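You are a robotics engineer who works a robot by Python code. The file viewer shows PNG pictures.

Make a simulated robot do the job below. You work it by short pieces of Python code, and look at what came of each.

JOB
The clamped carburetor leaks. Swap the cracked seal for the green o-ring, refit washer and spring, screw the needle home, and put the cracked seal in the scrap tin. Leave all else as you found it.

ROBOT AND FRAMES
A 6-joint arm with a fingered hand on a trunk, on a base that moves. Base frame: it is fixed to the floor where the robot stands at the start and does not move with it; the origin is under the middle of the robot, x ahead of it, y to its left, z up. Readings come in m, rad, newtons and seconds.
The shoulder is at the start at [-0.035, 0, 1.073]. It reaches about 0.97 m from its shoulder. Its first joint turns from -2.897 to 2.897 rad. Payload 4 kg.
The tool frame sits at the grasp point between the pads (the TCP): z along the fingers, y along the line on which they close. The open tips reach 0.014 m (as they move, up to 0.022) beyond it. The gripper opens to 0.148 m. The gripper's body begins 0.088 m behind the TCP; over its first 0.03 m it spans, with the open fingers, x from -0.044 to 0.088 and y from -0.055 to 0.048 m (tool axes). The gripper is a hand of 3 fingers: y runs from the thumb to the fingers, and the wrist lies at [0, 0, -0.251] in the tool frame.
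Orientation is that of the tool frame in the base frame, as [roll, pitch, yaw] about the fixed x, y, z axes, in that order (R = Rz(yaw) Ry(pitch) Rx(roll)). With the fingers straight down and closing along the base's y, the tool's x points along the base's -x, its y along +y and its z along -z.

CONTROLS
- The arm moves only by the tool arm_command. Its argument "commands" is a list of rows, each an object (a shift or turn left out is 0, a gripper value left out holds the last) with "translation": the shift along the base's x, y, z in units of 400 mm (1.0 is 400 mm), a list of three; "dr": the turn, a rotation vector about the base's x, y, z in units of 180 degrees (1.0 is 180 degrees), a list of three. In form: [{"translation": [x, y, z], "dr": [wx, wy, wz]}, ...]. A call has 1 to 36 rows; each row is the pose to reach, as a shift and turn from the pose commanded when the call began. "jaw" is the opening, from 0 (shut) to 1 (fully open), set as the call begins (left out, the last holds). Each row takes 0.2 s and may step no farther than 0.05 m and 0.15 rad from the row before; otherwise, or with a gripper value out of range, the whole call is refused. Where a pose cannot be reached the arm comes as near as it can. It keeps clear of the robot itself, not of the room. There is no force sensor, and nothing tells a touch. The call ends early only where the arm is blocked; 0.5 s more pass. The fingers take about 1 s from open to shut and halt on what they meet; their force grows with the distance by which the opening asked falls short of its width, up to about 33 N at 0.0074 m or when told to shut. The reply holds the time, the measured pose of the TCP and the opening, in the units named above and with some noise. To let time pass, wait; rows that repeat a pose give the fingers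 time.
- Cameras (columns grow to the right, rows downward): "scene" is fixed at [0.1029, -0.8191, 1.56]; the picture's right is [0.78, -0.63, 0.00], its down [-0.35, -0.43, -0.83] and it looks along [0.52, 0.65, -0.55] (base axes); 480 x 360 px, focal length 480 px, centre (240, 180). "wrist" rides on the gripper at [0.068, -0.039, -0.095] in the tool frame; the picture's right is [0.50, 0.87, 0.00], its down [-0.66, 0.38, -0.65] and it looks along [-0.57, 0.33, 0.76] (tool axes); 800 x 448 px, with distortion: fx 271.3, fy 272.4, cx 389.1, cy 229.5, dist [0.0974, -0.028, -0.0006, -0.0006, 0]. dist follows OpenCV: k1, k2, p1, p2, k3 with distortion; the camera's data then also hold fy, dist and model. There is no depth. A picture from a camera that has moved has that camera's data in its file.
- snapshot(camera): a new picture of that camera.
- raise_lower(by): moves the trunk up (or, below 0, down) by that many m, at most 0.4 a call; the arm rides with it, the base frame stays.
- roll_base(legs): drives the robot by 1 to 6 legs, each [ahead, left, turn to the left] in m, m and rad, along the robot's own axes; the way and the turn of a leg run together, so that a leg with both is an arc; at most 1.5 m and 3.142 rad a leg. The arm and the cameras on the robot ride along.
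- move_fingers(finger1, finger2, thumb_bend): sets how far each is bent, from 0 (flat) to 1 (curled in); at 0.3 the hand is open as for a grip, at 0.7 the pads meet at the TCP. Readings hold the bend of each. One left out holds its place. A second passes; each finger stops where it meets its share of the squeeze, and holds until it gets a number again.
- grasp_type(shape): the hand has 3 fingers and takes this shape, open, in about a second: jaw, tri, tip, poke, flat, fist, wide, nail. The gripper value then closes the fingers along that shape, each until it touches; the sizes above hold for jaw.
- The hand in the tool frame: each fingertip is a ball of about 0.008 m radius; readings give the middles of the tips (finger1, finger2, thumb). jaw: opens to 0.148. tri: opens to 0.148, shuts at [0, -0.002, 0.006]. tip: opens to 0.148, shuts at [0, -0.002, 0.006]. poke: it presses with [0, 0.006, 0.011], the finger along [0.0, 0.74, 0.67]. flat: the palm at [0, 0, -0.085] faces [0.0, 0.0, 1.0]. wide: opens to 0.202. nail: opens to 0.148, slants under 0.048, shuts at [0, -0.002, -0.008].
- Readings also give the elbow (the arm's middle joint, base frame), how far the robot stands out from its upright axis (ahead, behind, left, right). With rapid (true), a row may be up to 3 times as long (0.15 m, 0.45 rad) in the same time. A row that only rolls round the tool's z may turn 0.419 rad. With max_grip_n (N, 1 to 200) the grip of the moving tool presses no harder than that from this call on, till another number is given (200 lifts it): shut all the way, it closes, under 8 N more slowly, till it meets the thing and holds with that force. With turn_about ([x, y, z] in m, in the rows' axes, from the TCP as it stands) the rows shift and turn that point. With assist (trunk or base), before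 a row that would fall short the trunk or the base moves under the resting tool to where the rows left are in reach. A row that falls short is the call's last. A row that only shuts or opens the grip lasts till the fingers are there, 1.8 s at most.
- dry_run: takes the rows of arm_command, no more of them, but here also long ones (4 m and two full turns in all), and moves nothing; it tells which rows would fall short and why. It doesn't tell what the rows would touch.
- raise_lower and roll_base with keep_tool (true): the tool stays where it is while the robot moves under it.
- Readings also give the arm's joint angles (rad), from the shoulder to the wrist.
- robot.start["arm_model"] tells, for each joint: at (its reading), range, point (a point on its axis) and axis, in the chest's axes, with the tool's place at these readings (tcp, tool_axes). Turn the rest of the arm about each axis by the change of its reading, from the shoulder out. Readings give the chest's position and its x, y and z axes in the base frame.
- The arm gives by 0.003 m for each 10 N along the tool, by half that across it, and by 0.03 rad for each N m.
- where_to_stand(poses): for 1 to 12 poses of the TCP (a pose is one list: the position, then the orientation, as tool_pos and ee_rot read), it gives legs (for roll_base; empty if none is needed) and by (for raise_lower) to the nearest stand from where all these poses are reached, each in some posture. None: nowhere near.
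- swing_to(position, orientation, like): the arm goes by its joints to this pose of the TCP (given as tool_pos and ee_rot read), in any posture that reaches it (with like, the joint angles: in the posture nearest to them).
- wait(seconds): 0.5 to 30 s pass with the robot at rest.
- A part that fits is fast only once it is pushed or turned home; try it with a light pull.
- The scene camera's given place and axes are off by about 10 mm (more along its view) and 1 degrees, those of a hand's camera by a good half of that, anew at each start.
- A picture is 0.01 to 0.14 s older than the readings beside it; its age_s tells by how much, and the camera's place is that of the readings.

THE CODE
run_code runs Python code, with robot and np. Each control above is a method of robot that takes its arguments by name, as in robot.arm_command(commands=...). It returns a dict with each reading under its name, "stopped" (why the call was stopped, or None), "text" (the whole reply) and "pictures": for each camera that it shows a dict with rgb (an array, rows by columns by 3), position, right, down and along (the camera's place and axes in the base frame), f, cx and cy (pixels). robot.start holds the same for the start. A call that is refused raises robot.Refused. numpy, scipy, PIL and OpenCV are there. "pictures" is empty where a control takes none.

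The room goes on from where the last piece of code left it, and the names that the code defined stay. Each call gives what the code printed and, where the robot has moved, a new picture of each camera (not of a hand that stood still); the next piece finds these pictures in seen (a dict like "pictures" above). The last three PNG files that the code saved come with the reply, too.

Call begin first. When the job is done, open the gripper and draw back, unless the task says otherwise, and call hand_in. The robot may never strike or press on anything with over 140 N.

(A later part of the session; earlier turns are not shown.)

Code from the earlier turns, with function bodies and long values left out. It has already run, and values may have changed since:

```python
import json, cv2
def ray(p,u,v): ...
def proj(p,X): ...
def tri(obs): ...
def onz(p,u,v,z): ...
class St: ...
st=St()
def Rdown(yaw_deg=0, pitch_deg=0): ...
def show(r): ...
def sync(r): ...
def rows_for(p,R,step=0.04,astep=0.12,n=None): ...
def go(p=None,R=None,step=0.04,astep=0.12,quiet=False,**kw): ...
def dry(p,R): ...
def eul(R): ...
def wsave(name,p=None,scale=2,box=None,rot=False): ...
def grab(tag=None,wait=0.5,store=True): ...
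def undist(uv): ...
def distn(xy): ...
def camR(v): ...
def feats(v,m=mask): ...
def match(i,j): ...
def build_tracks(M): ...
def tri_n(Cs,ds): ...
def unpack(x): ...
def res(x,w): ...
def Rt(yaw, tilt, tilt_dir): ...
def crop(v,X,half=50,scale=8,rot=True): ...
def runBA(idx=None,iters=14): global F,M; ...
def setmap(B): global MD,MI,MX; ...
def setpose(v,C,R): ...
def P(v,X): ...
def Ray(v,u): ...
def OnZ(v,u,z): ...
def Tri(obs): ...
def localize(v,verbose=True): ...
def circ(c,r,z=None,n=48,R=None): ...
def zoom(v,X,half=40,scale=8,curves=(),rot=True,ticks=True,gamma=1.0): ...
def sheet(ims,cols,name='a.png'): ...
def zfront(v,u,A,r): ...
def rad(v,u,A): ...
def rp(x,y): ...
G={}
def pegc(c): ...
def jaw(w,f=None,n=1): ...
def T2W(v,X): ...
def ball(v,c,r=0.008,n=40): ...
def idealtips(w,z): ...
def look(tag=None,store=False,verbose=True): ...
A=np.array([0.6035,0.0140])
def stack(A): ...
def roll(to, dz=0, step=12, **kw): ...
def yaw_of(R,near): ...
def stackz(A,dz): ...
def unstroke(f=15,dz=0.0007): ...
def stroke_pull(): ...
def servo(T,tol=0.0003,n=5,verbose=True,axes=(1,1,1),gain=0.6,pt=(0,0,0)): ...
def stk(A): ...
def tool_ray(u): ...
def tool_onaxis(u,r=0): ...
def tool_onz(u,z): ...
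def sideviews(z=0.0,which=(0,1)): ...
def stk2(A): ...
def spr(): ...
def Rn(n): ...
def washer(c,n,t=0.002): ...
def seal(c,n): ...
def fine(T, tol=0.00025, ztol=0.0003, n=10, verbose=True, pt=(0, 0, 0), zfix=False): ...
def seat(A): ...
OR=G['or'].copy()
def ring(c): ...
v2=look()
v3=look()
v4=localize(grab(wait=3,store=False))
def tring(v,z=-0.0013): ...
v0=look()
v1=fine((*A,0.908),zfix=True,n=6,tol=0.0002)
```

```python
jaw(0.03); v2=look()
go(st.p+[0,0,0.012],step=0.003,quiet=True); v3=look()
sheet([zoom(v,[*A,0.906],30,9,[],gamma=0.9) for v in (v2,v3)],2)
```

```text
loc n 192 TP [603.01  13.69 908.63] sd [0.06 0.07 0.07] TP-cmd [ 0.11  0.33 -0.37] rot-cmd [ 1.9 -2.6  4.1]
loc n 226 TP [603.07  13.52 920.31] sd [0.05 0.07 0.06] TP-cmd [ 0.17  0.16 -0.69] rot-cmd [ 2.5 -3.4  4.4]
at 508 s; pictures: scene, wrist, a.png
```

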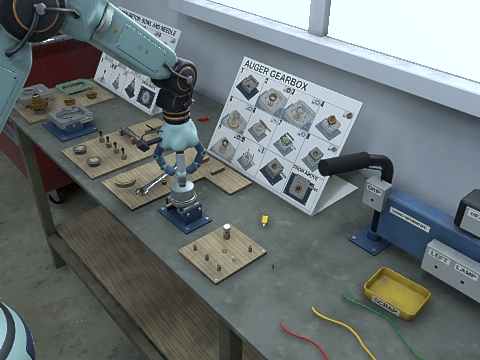

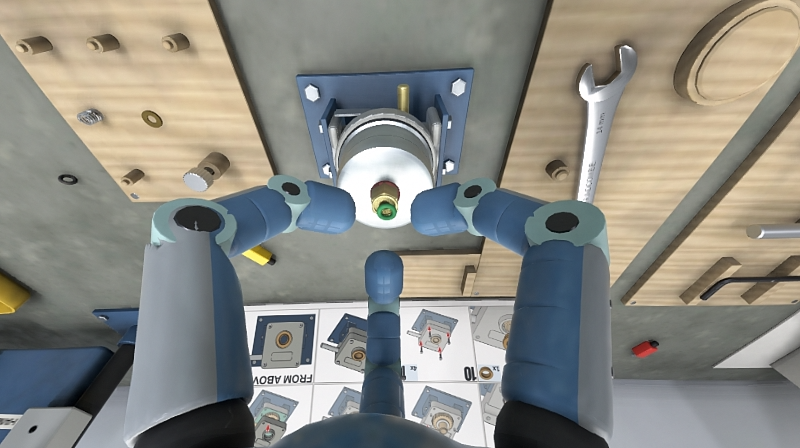

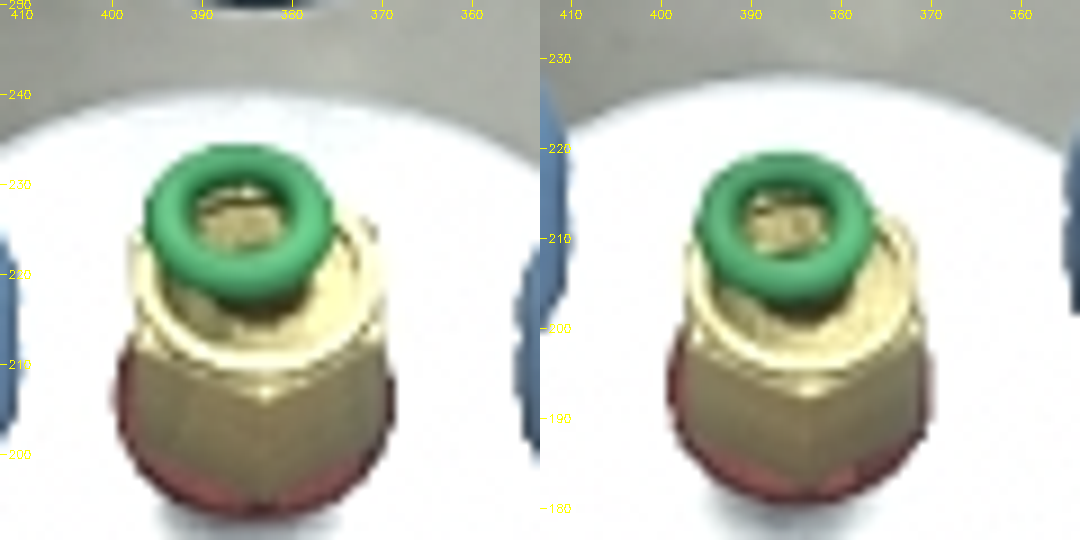

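```python
def settle(T,tol=0.00025,ztol=0.0003,n=14,verbose=False,pt=(0,0,0),zlo=None):
    T=np.array(T,float)
    for i in range(n+1):
        v=look(verbose=False); e=T-T2W(v,pt)
        if verbose: print('  err',np.round(e*1e3,2),'cmd',np.round(st.p*1e3,2))
        lim=np.array([tol,tol,ztol])
        if (np.abs(e)<lim).all() or i==n: break
        g=np.where(np.abs(e)>0.001,0.8,np.where(np.abs(e)>lim,0.45,0.0))
        go(st.p+np.clip(e*g,-0.003,0.003),quiet=True)
    print('settled',i,'err',np.round(e*1e3,2),'n',v['n'])
    return v
roll(-120); v4=look(); roll(-10)
def green(v,X,h=16):
    u=P(v,X); x0,y0=int(u[0])-h,int(u[1])-h; im=v['rgb'][y0:y0+2*h,x0:x0+2*h].astype(float)
    big=cv2.resize(im,None,fx=8,fy=8,interpolation=cv2.INTER_CUBIC)
    m=((big[...,1]-big[...,0])/(big[...,1]+20)>0.2).astype(np.uint8)
    c=max(cv2.findContours(m,cv2.RETR_EXTERNAL,cv2.CHAIN_APPROX_NONE)[0],key=len)
    (cx,cy),ax,ang=cv2.fitEllipse(c)
    return np.array([(cx+0.5)/8-0.5+x0,(cy+0.5)/8-0.5+y0]),np.array(ax)/8
v5=look()
obs=[(v,green(v,[*A,0.906],22)[0]) for v in (v2,v3,v4,v5)]
Oc,e=Tri(obs); print(Oc,e,(Oc[:2]-A)*1e3)
go(st.p+[0.0003,0.0003,-0.011],step=0.003,quiet=True)
v6=settle((*A,0.9058),verbose=True)
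sheet([zoom(v,[*A,0.906],30,9,[circ(A,0.007,0.9054,n=30)],gamma=0.9) for v in (v4,v6)],2)
```

```text
loc n 91 TP [602.39  13.7  920.08] sd [0.14 0.11 0.16] TP-cmd [-0.51  0.34 -0.92] rot-cmd [-3.8  0.  -2.1]
loc n 184 TP [603.    14.43 920.16] sd [0.06 0.07 0.08] TP-cmd [ 0.1   1.08 -0.84] rot-cmd [-2.2  0.3  1.7]
[0.6059 0.0152 0.9066] [0.2 0.3 0.5 0.3] [2.4354 1.2407]
  err [ 0.13 -0.48 -3.21] cmd [603.19  13.66 910.  ]
  err [ 0.03 -0.42 -0.79] cmd [603.19  13.44 907.43]
  err [ 0.07 -0.41 -0.83] cmd [603.19  13.25 907.08]
  err [ 0.16 -0.39  0.34] cmd [603.19  13.07 906.7 ]
  err [-0.01  1.01  0.19] cmd [603.19  12.89 906.85]
  err [0.09 0.07 0.2 ] cmd [603.19  13.7  906.85]
settled 5 err [0.09 0.07 0.2 ] n 161
at 520 s; pictures: scene, wrist, a.png
```

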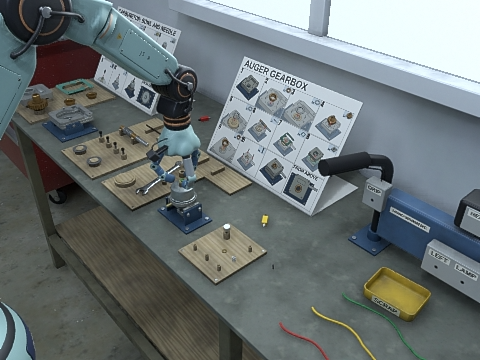

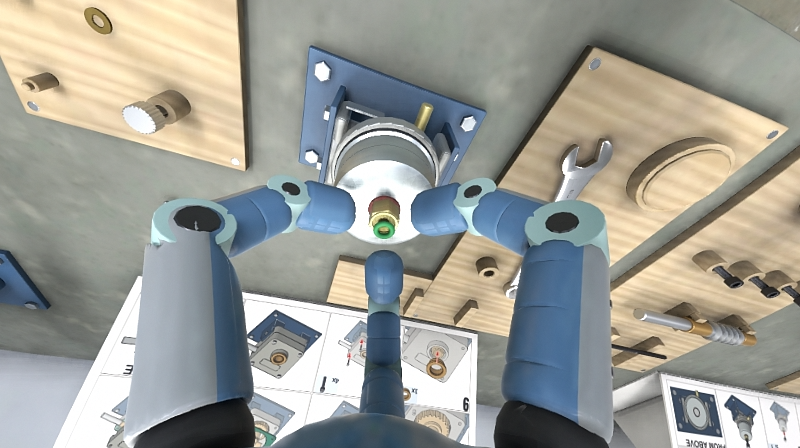

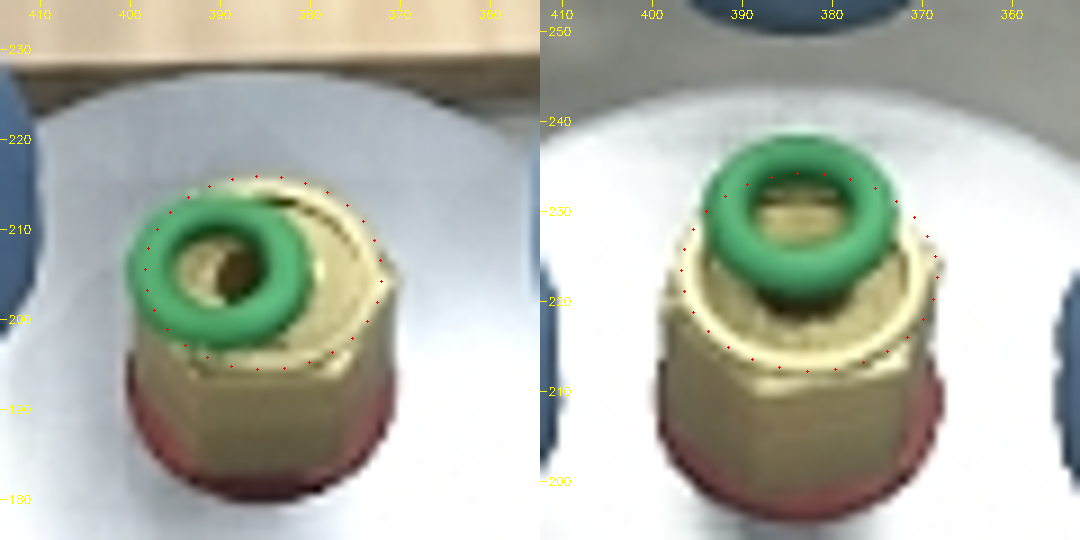

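```python
vs=[]
for w in (0.018,0.0145,0.011):
    jaw(w,f=2); v=look(); vs.append(v); print(w,v['w'])
sheet([zoom(v,[*A,0.906],28,9,[circ(A,0.0055,0.9058,n=30)],gamma=0.8) for v in vs],3)
```

```text
loc n 166 TP [603.4   13.98 905.68] sd [0.06 0.07 0.07] TP-cmd [ 0.2   0.28 -1.17] rot-cmd [-2.4  0.1  1.3]
0.018 0.0177
loc n 185 TP [603.42  13.92 905.64] sd [0.06 0.07 0.07] TP-cmd [ 0.22  0.22 -1.21] rot-cmd [-2.2  0.1  1.4]
0.0145 0.0147
loc n 182 TP [603.41  13.94 905.6 ] sd [0.06 0.07 0.06] TP-cmd [ 0.22  0.24 -1.26] rot-cmd [-2.1 -0.1  1.5]
0.011 0.0116
at 524 s; pictures: scene, wrist, a.png
```

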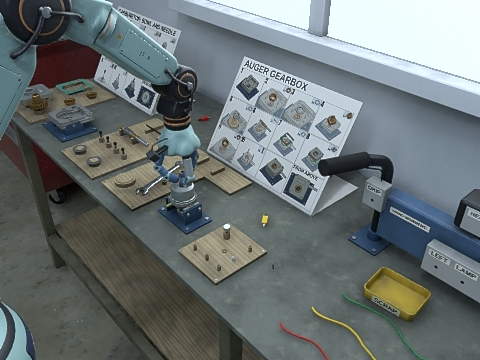

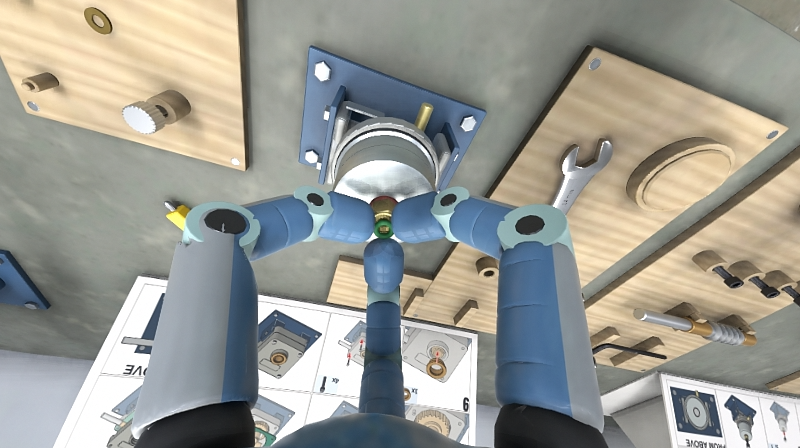

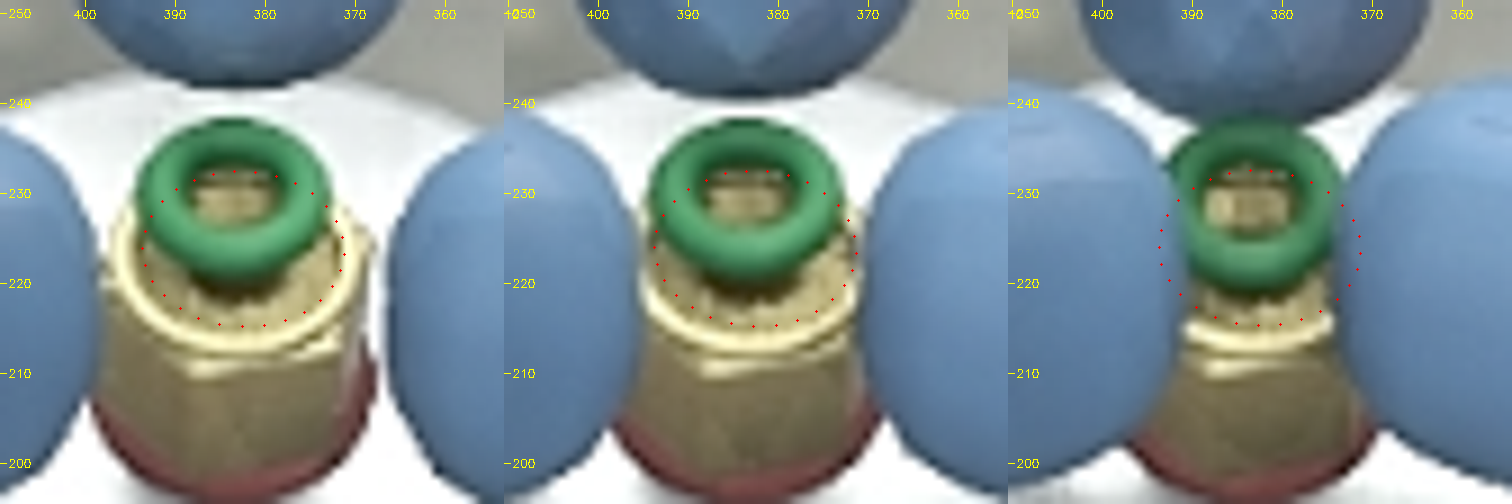

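```python
jaw(0.0072,f=2); va=look(); print(va['w'],va['tips'])
jaw(0.011); vb=look()
jaw(0.02); vc=look()
sheet([zoom(v,[*A,0.906],28,9,[circ(A,0.0055,0.9058,n=30)],gamma=0.8) for v in (va,vb,vc)],3)
```

```text
loc n 192 TP [603.37  13.86 905.62] sd [0.06 0.07 0.06] TP-cmd [ 0.17  0.16 -1.23] rot-cmd [-2.  -0.4  1.6]
0.0072 [[ 0.0104  0.0055 -0.0076]
 [-0.0098  0.0068 -0.0076]
 [-0.0002 -0.0117 -0.0086]]
loc n 187 TP [603.4   13.92 905.62] sd [0.06 0.07 0.07] TP-cmd [ 0.2   0.21 -1.24] rot-cmd [-2.1 -0.2  1.4]
loc n 172 TP [603.4   13.86 905.59] sd [0.06 0.07 0.07] TP-cmd [ 0.21  0.16 -1.27] rot-cmd [-2.  -0.2  1.5]
at 527 s; pictures: scene, wrist, a.png
```

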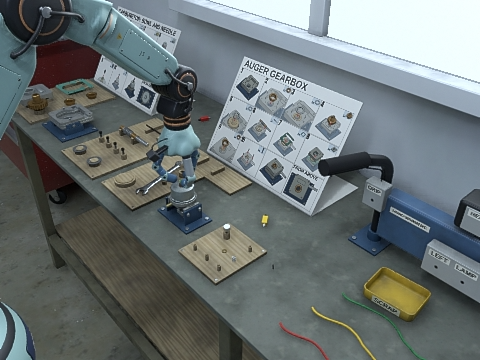

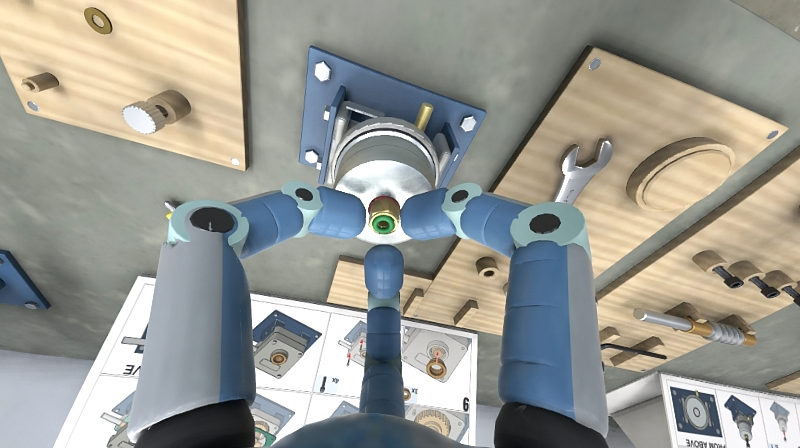

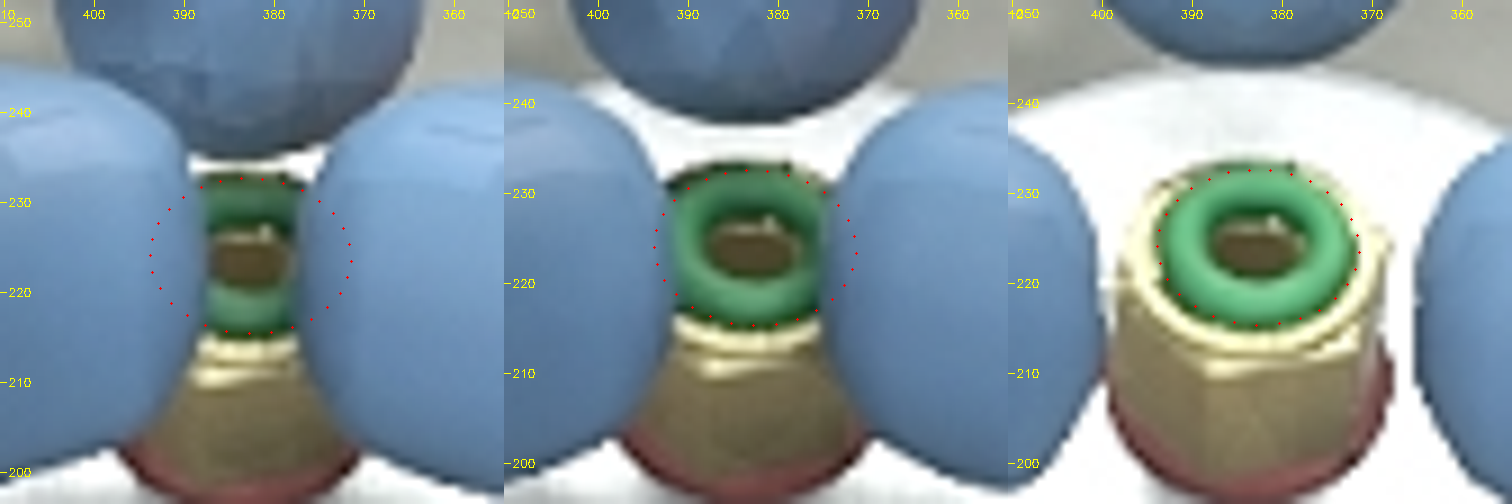

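```python
go(st.p+[0,0,0.02],step=0.004,quiet=True)
go((0.604,0.014,0.98),step=0.03,quiet=True)
s1,s2=sideviews()
sheet([zoom(v,[*A,0.905],32,11,[circ(A,0.007,0.9054,n=30),circ(A,0.0042,0.9071,n=24)]) for v in (s1,s2)],2)
```

```text
loc n 187 TP [635.05  15.   913.97] sd [0.09 0.11 0.15] TP-cmd [ 0.05  1.   -1.03] rot-cmd [-0.2 -2.3  0.8]
loc n 31 TP [603.36 -25.61 916.95] sd [0.3  0.28 0.29] TP-cmd [-0.64  0.39 -1.05] rot-cmd [-0.6 -2.1 -3.6]
at 548 s; pictures: scene, wrist, a.png
```

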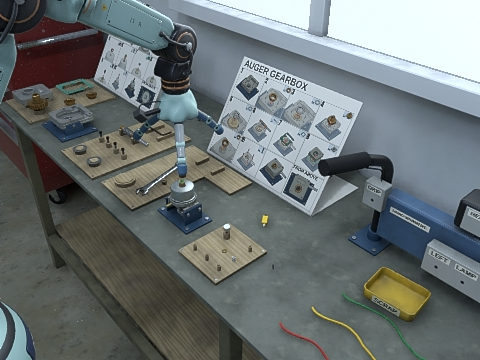

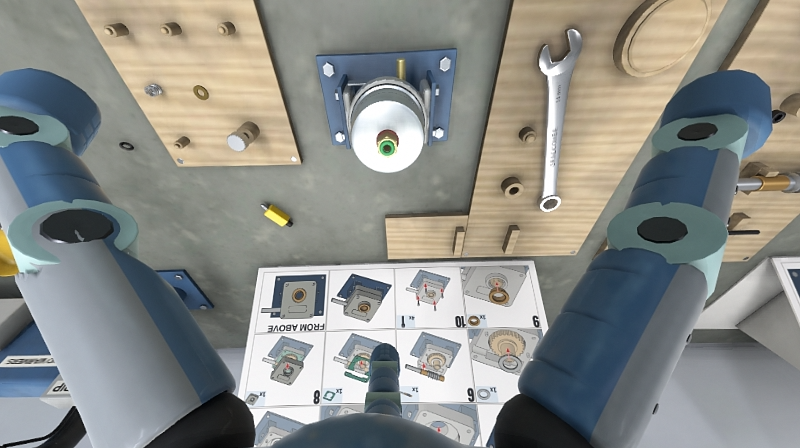

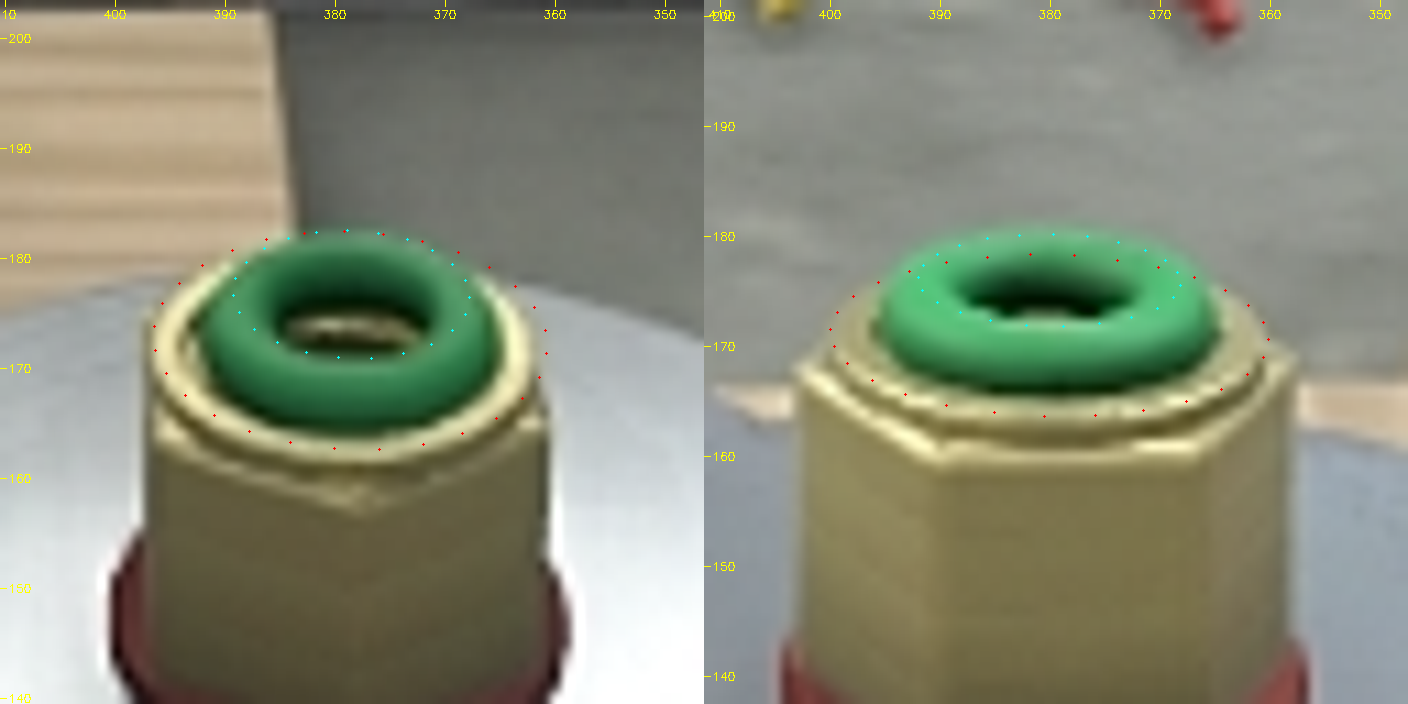

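```python
WP=np.array([0.5976,-0.1586])
go((*WP,0.97),Rdown(-40),step=0.03,quiet=True); st.yaw=-40
robot.grasp_type(shape='nail'); jaw(0.022,f=3)
go((*WP,0.83),step=0.025,quiet=True)
go((WP[0]-0.0003,WP[1],0.8125),step=0.006,quiet=True)
v0=settle((*WP,0.8115),tol=0.0003,ztol=0.001,n=8)
go((st.p[0],st.p[1],0.8090),step=0.002,quiet=True); v1=look()
jaw(0.0,f=3); v2=look(); print(v2['w'],v2['tips'])
go(st.p+[0,0,0.004],step=0.002,quiet=True); v3=look()
vs=[v1,v2,v3]
for k in range(3):
    for j in range(3):
        go(st.p+[0.002,0,0],quiet=True); go(st.p-[0.002,0,0],quiet=True)
    v=localize(grab(wait=2,store=False),False); vs.append(v); print(st.last['t'],v['w'])
def twash(v,z=-0.0018): return [T2W(v,circ([0,0,z],0.0059,n=30)),T2W(v,circ([0,0,z],0.0027,n=16))]
sheet([zoom(v,(383,224),26,9,twash(v),gamma=0.75) for v in vs],3)
```

```text
settled 7 err [0.07 0.29 0.16] n 52
loc n 59 TP [ 597.46 -158.86  808.45] sd [0.05 0.06 0.07] TP-cmd [-0.17 -0.08 -0.55] rot-cmd [1.8 0.7 1. ]
loc n 43 TP [ 597.54 -158.75  808.52] sd [0.05 0.06 0.08] TP-cmd [-0.1   0.03 -0.48] rot-cmd [ 1.8 -0.   0.5]
0.0063 [[ 0.0094  0.0054 -0.0077]
 [-0.0097  0.0058 -0.0083]
 [ 0.0001 -0.0105 -0.0081]]
loc n 54 TP [ 597.55 -158.86  811.97] sd [0.06 0.07 0.08] TP-cmd [-0.08 -0.07 -1.03] rot-cmd [2.2 0.2 1.2]
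572.2 0.0065
577.6 0.0065
583.0 0.0069
at 583 s; pictures: scene, wrist, a.png
```

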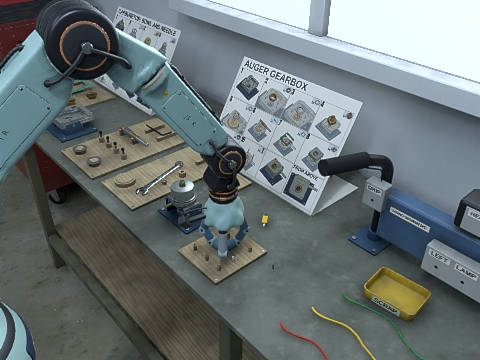

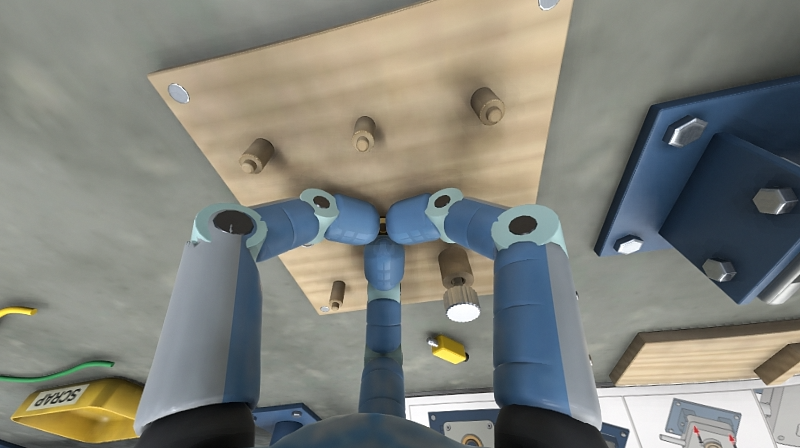

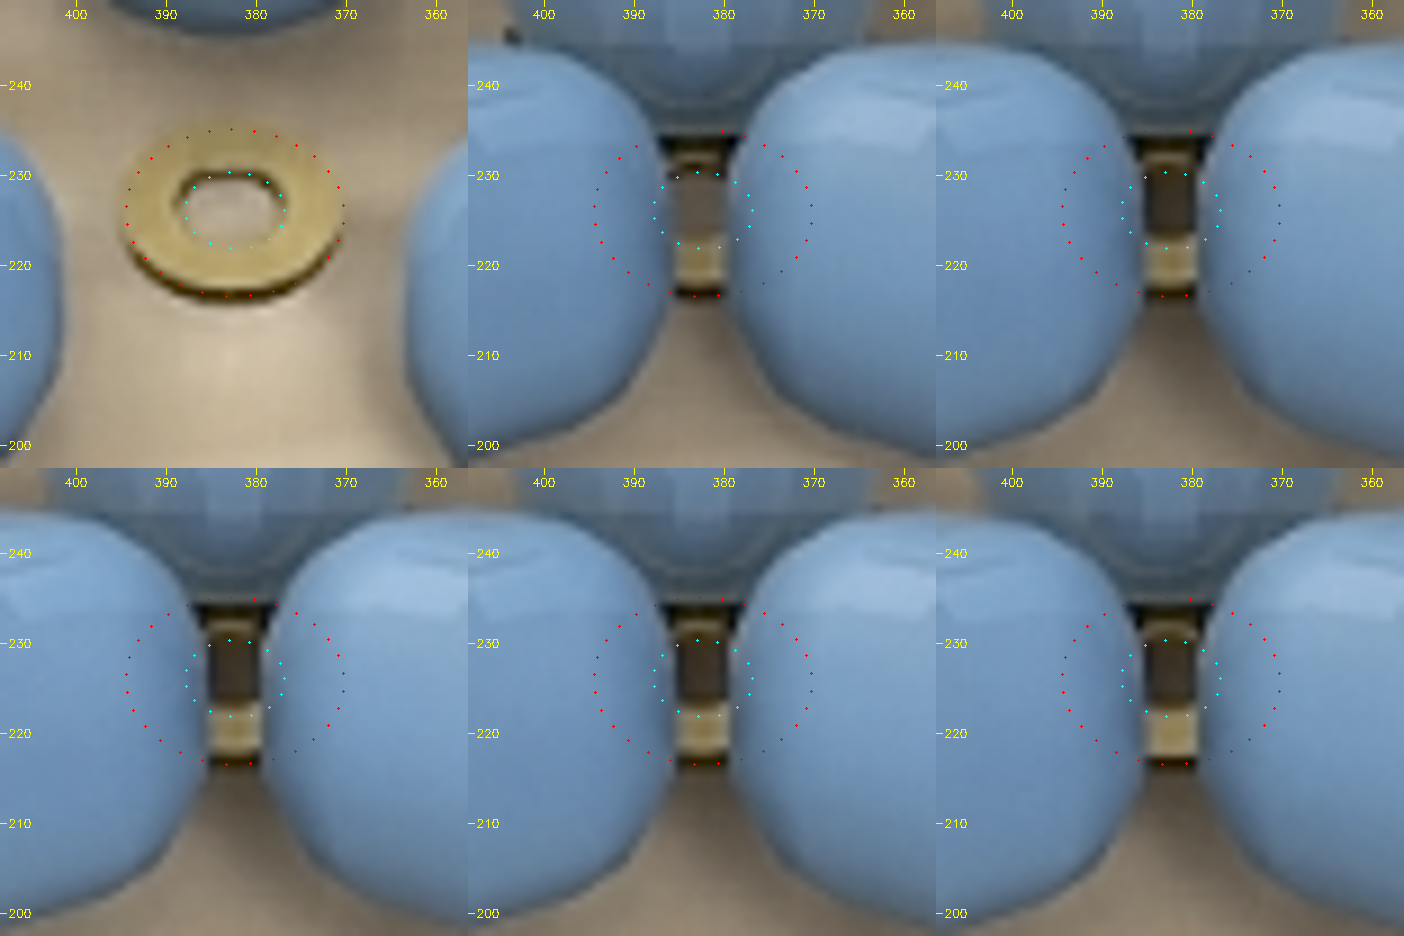

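```python
go((*WP,0.925),step=0.015,quiet=True)
go((*A,0.925),Rdown(-30),step=0.015,quiet=True); st.yaw=-30
go((A[0]-0.0003,A[1]-0.0003,0.9105),step=0.004,quiet=True)
v0=look(); print(v0['w'])
v1=settle((A[0]-0.0001,A[1],0.9076),tol=0.0003,ztol=0.0004,n=10,verbose=True); print(v1['w'])
sheet([zoom(v,(383,220),26,9,twash(v)+[circ(A,0.007,0.9054,n=30)],gamma=0.75) for v in (v0,v1)],2)
```

```text
loc n 220 TP [603.05  13.73 909.5 ] sd [0.05 0.07 0.06] TP-cmd [-0.15  0.03 -1.  ] rot-cmd [2.1 0.7 0.2]
0.0069
  err [ 0.38  0.24 -1.89] cmd [603.2  13.7 910.5]
  err [ 0.05 -0.13 -0.37] cmd [603.37  13.7  908.99]
settled 1 err [ 0.05 -0.13 -0.37] n 204
0.0069
at 591 s; pictures: scene, wrist, a.png
```

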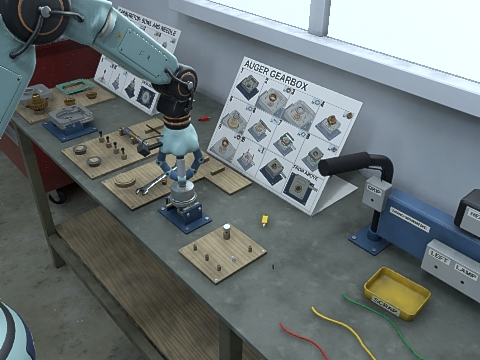

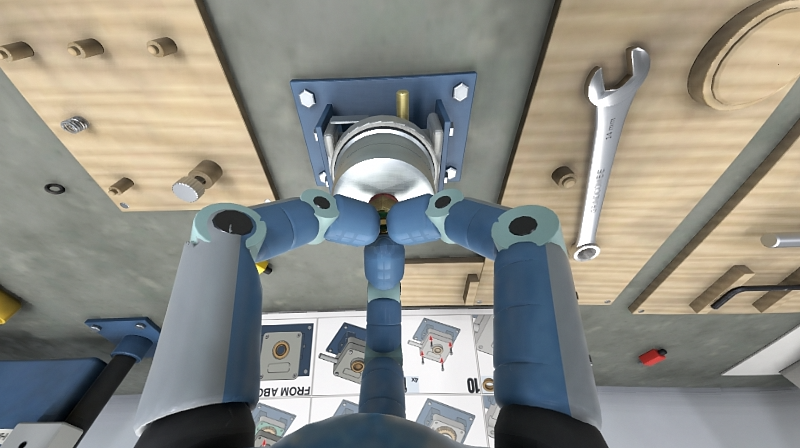

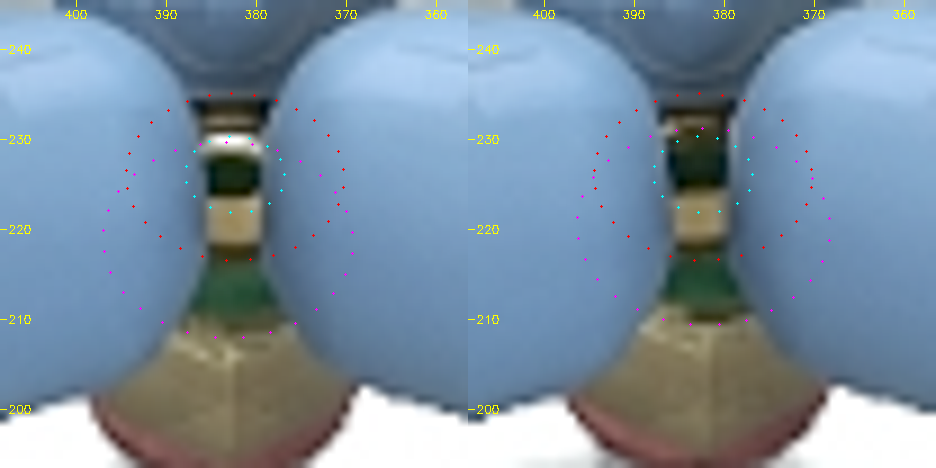

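```python
jaw(0.0105); va=look()
jaw(0.02); vb=look()
go(st.p+[0,0,0.006],step=0.002,quiet=True); vc=look()
roll(-120); vd=look(); roll(60); ve=look(); roll(-30)
Wt=np.array([*A,0.9087])
sheet([zoom(v,Wt,26,9,[circ(Wt,0.0059,n=30),circ(Wt,0.0028,n=16)],gamma=0.8) for v in (va,vb,vc,vd,ve)],3)
```

```text
loc n 215 TP [603.33  14.16 907.94] sd [0.05 0.07 0.06] TP-cmd [-0.04  0.46 -1.05] rot-cmd [2.  0.4 0. ]
loc n 215 TP [603.35  14.14 907.99] sd [0.05 0.07 0.06] TP-cmd [-0.02  0.44 -1.  ] rot-cmd [2.1 0.8 0.1]
loc n 188 TP [603.31  14.02 914.08] sd [0.05 0.07 0.06] TP-cmd [-0.06  0.32 -0.91] rot-cmd [2.1 0.9 0.3]
loc n 85 TP [603.1   14.38 913.71] sd [0.16 0.11 0.17] TP-cmd [-0.27  0.68 -1.29] rot-cmd [-0.3  0.5 -2. ]
loc n 138 TP [603.66  14.13 913.79] sd [0.1  0.08 0.15] TP-cmd [ 0.29  0.43 -1.2 ] rot-cmd [ 0.1  5.3 -3.8]
at 603 s; pictures: scene, wrist, a.png
```

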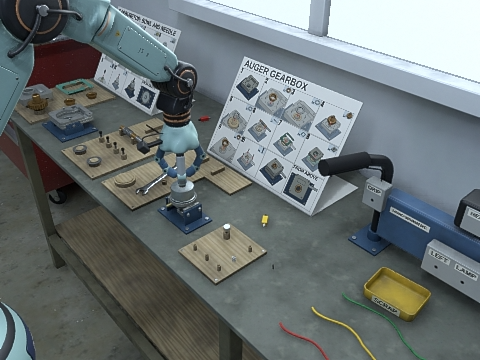

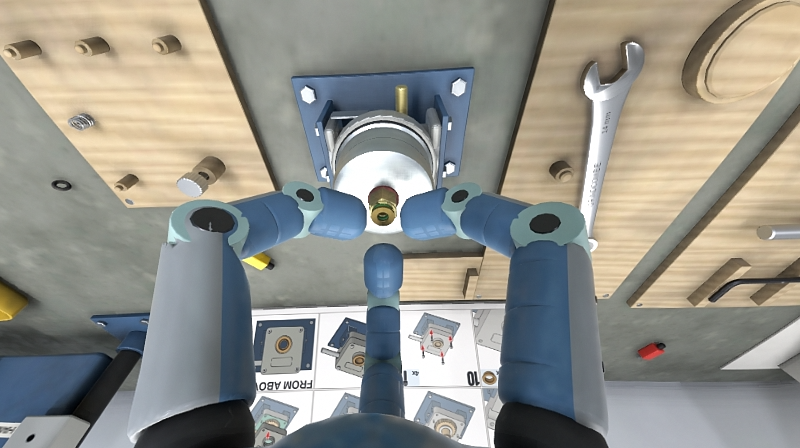

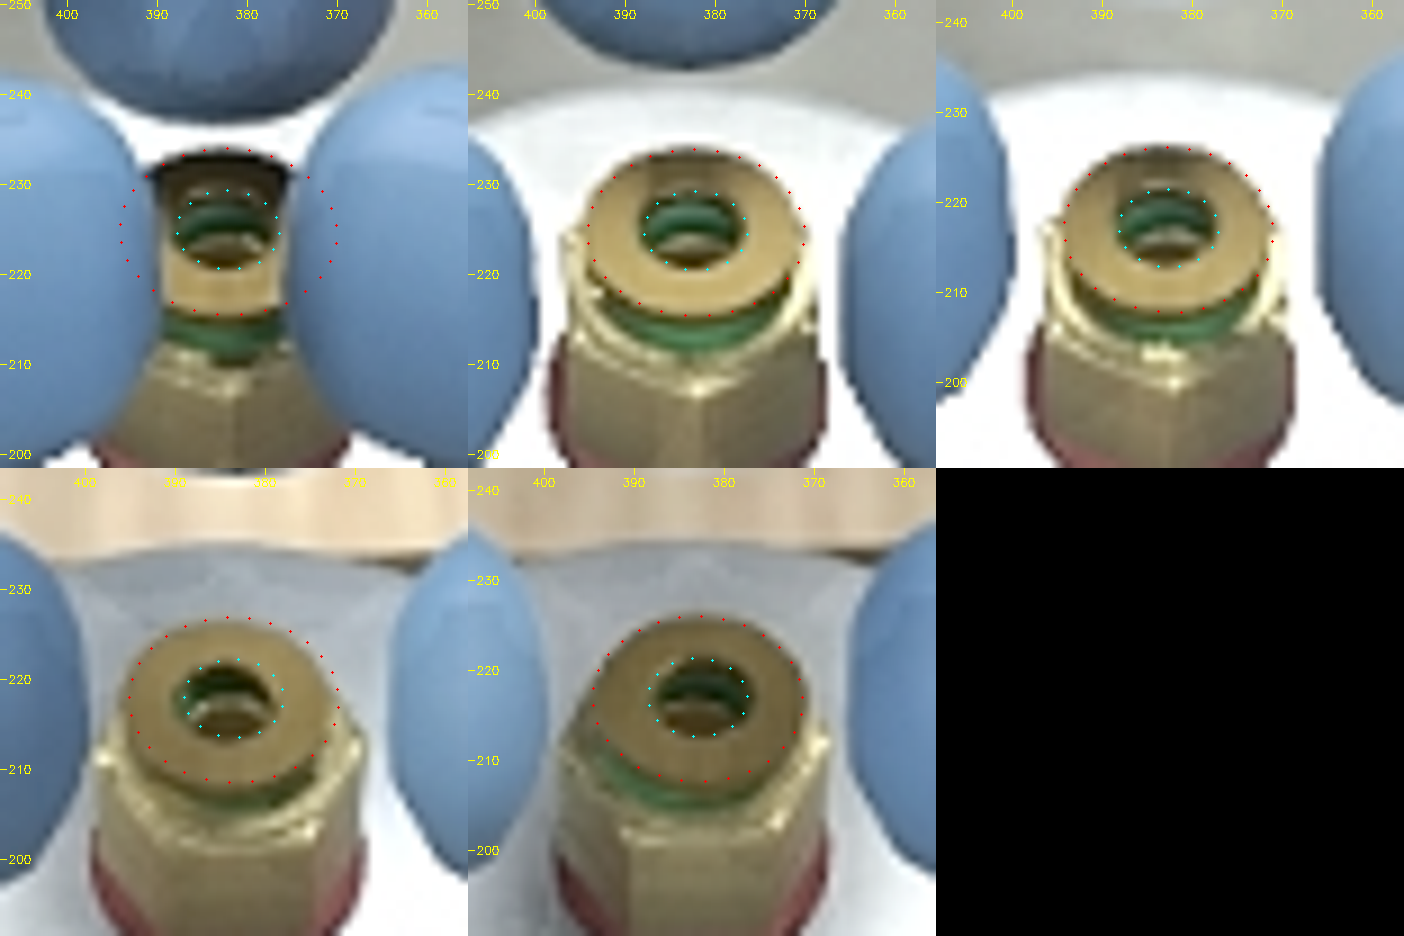

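```python
go((*A,0.95),step=0.015,quiet=True)
SP=np.array([0.5961,-0.1956])
go((*SP,0.95),Rdown(5),step=0.03,quiet=True); st.yaw=5
jaw(0.021)
go((*SP,0.835),step=0.025,quiet=True); v0=look()
go((SP[0]-0.0006,SP[1],0.8125),step=0.005,quiet=True)
v1=settle((*SP,0.8115),tol=0.0003,ztol=0.001,n=8)
def sprg(c,z0): return [circ(c,0.004,z0,n=24),circ(c,0.004,z0+0.0112,n=24)]
sheet([zoom(v,[*SP,0.815],26,10,sprg(SP,0.8086)) for v in (v0,v1)],2)
```

```text
loc n 43 TP [ 596.36 -194.98  834.07] sd [0.08 0.08 0.1 ] TP-cmd [ 0.26  0.62 -0.93] rot-cmd [-2.7  1.2  0.7]
settled 3 err [-0.29 -0.17  0.21] n 19
at 612 s; pictures: scene, wrist, a.png
```

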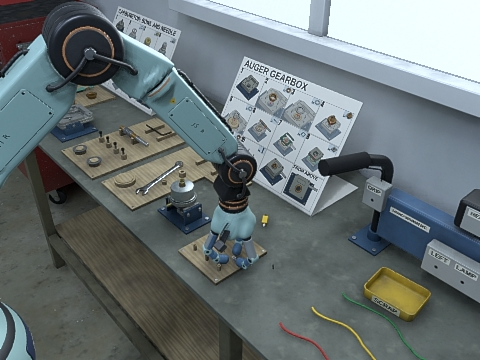

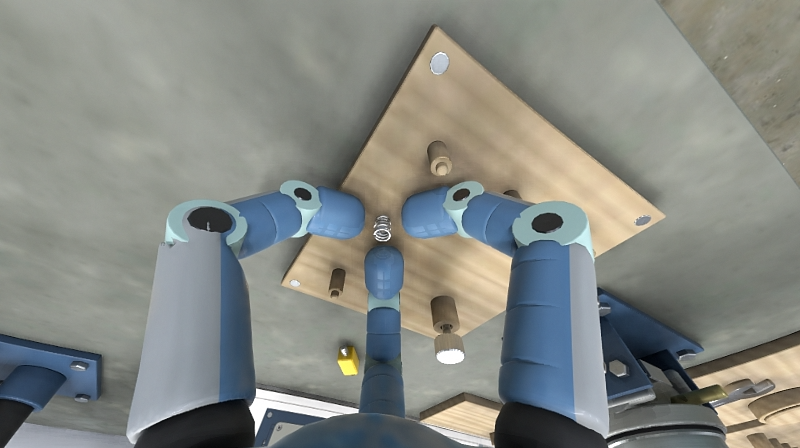

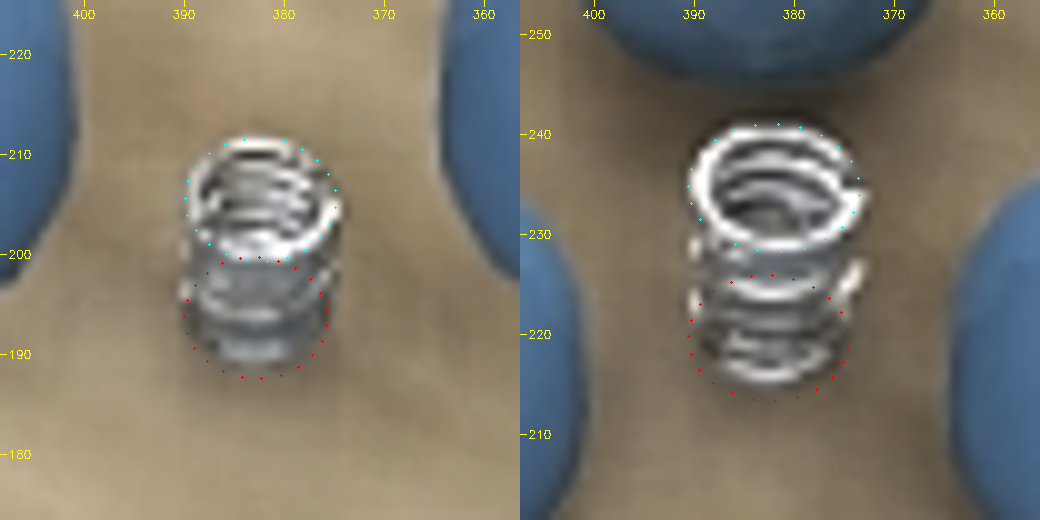

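```python
v1=settle((*SP,0.8096),tol=0.0003,ztol=0.0004,n=8)
jaw(0.0,f=3); v2=look(); print(v2['w'],v2['tips'])
go(st.p+[0,0,0.004],step=0.002,quiet=True); v3=look()
go(st.p+[0,0,0.03],step=0.006,quiet=True); v4=look(); print(v4['w'])
def tspr(v,z=0.001): return [T2W(v,circ([0,0,z],0.004,n=24)),T2W(v,circ([0,0,z-0.0112],0.004,n=24))]
sheet([zoom(v,(383,228),22,11,tspr(v),gamma=0.8) for v in (v1,v2,v3,v4)],2)
```

```text
settled 4 err [-0.22  0.26  0.33] n 20
loc n 21 TP [ 596.3  -195.96  809.29] sd [0.08 0.08 0.09] TP-cmd [ 0.91 -0.5  -1.29] rot-cmd [-2.2  1.5  0.9]
0.0052 [[ 0.0093  0.0055 -0.0076]
 [-0.0086  0.006  -0.0079]
 [ 0.     -0.0111 -0.008 ]]
loc n 24 TP [ 596.88 -194.95  812.99] sd [0.07 0.08 0.09] TP-cmd [ 1.5   0.51 -1.6 ] rot-cmd [-3.9  1.  -0.2]
loc n 47 TP [ 595.98 -194.73  843.41] sd [0.07 0.07 0.09] TP-cmd [ 0.6   0.73 -1.17] rot-cmd [-2.6  1.3  0.4]
0.0052
at 621 s; pictures: scene, wrist, a.png
```

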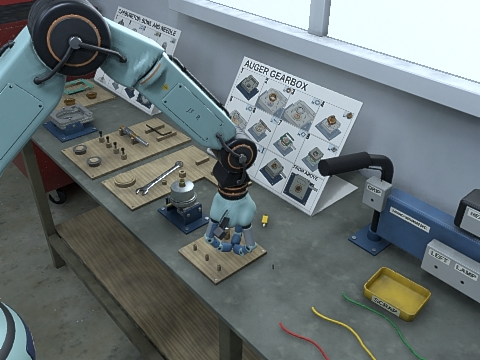

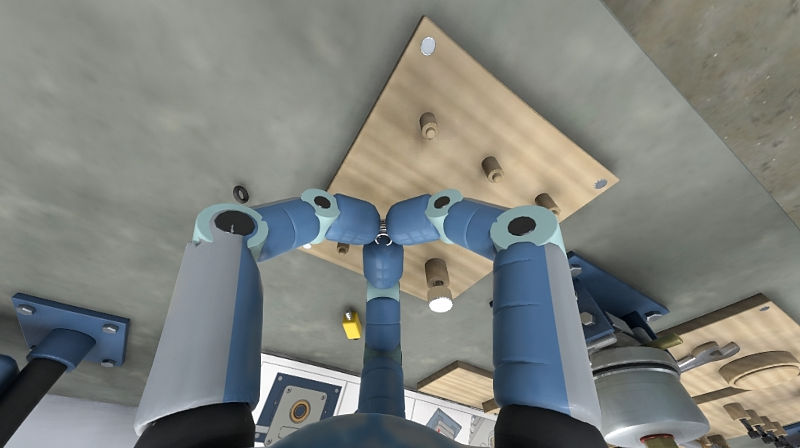

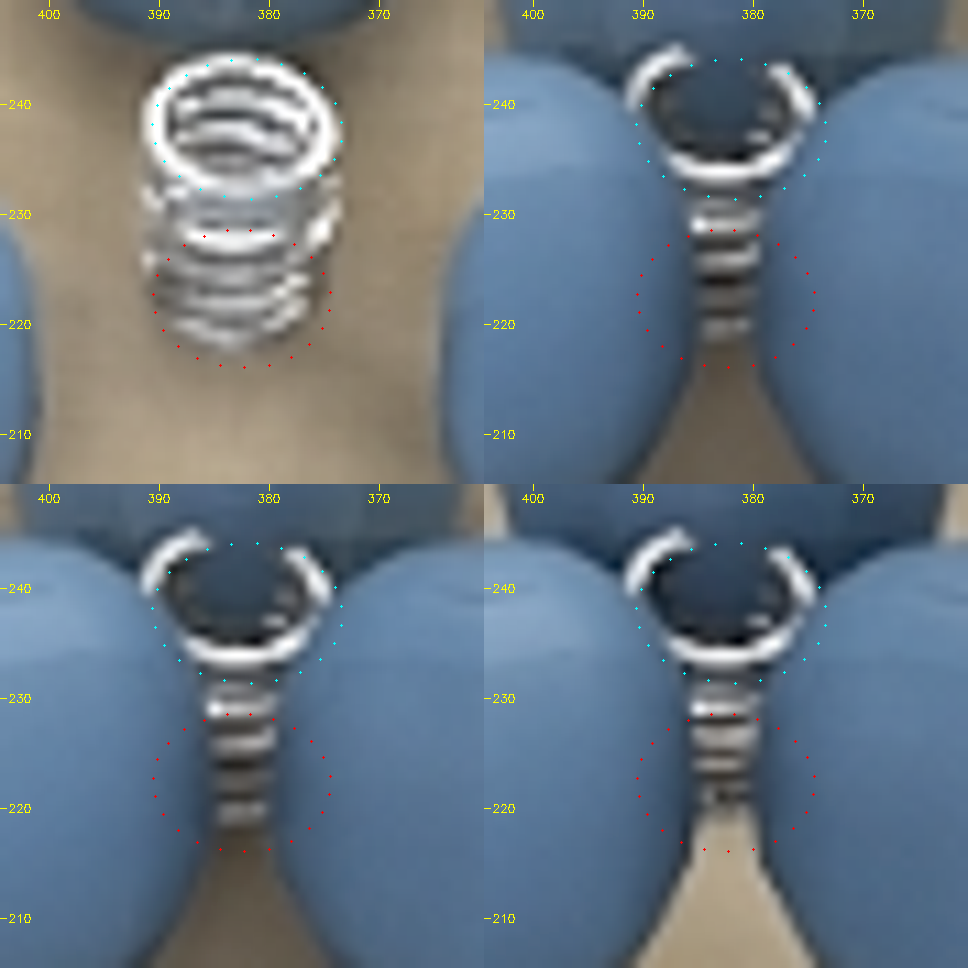

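```python
go((*SP,0.925),step=0.015,quiet=True)
go((*A,0.925),Rdown(-30),step=0.015,quiet=True); st.yaw=-30
go((A[0]-0.0002,A[1]-0.0004,0.9125),step=0.004,quiet=True)
v0=look(); print(v0['w'])
v1=settle((A[0]-0.0001,A[1]-0.0002,0.9093),tol=0.00028,ztol=0.0004,n=12,verbose=True); print(v1['w'])
sheet([zoom(v,(383,224),26,9,tspr(v)+[circ(A,0.0059,0.9087,n=30)],gamma=0.75) for v in (v0,v1)],2)
```

```text
loc n 223 TP [603.73  13.98 911.46] sd [0.05 0.06 0.05] TP-cmd [ 0.43  0.38 -1.04] rot-cmd [-0.6 -1.8  3.1]
0.0057
  err [-0.33 -0.15 -2.18] cmd [603.3  13.6 912.5]
  err [-0.27 -0.17 -0.56] cmd [603.15  13.6  910.75]
  err [-0.28 -0.21 -0.55] cmd [603.15  13.6  910.5 ]
  err [-0.3  -0.22  0.4 ] cmd [603.02  13.6  910.25]
  err [-0.31 -0.23  0.43] cmd [602.89  13.6  910.25]
  err [-0.29 -0.25  0.43] cmd [602.75  13.6  910.44]
  err [-0.32 -0.24 -0.51] cmd [602.62  13.6  910.64]
  err [-0.3  -0.21 -0.58] cmd [602.47  13.6  910.41]
  err [ 0.61 -0.17  0.13] cmd [602.34  13.6  910.15]
  err [ 0.62 -0.11  0.07] cmd [602.61  13.6  910.15]
  err [ 0.61 -0.09  0.19] cmd [602.89  13.6  910.15]
  err [-0.14  0.56  0.25] cmd [603.17  13.6  910.15]
  err [-0.74 -0.33  0.31] cmd [603.17  13.85 910.15]
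settled 12 err [-0.74 -0.33  0.31] n 214
0.0057
at 639 s; pictures: scene, wrist, a.png
```

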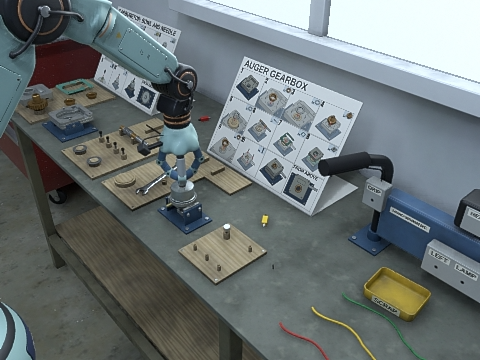

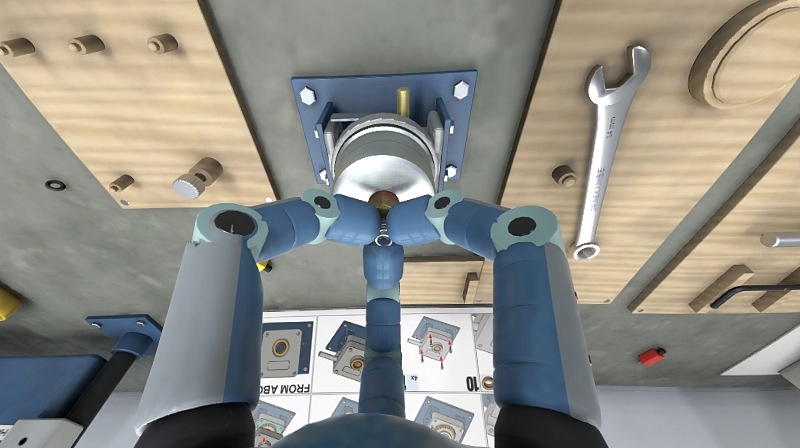

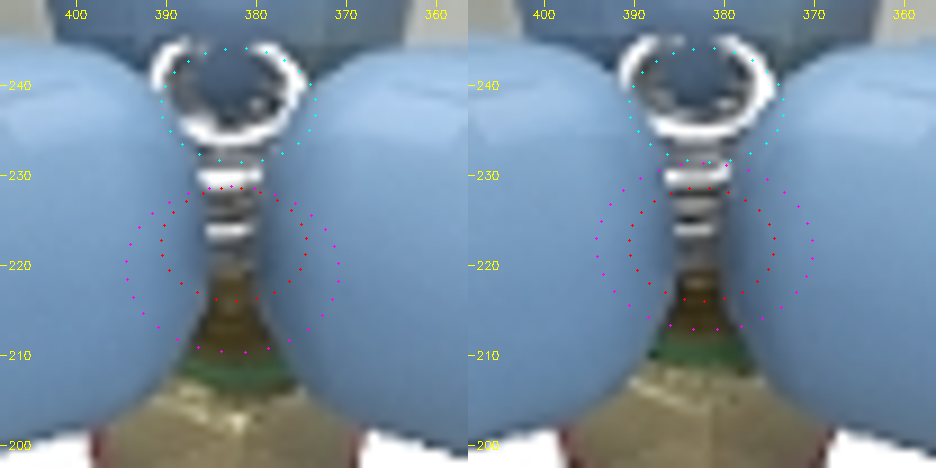

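```python
go((0.6028,0.0136,0.9106),quiet=True)
v1=settle((A[0]-0.0001,A[1]-0.0001,0.9094),tol=0.00035,ztol=0.0006,n=6,verbose=True); print(v1['w'],v1['TP'])
e=v1['TP'][:2]-A
if np.abs(e).max()<0.0005:
    jaw(0.009); va=look()
    jaw(0.0125); jaw(0.022); vb=look()
    sheet([zoom(v,(383,226),26,9,sprg(A,0.9087)+[circ(A,0.0059,0.9087,n=30)],gamma=0.75) for v in (v1,va,vb)],3)
```

```text
err [-0.74 -0.17  0.37] cmd [602.8  13.6 910.6]
  err [ 0.07 -0.04 -0.17] cmd [602.47  13.6  910.6 ]
settled 1 err [ 0.07 -0.04 -0.17] n 214
0.0057 [0.6033 0.0139 0.9096]
loc n 197 TP [603.3   13.94 909.61] sd [0.05 0.07 0.06] TP-cmd [ 0.84  0.34 -0.99] rot-cmd [-0.8 -2.2  3.1]
loc n 211 TP [603.3   13.94 909.65] sd [0.05 0.07 0.06] TP-cmd [ 0.83  0.34 -0.95] rot-cmd [-0.8 -2.2  3. ]
at 644 s; pictures: scene, wrist, a.png
```

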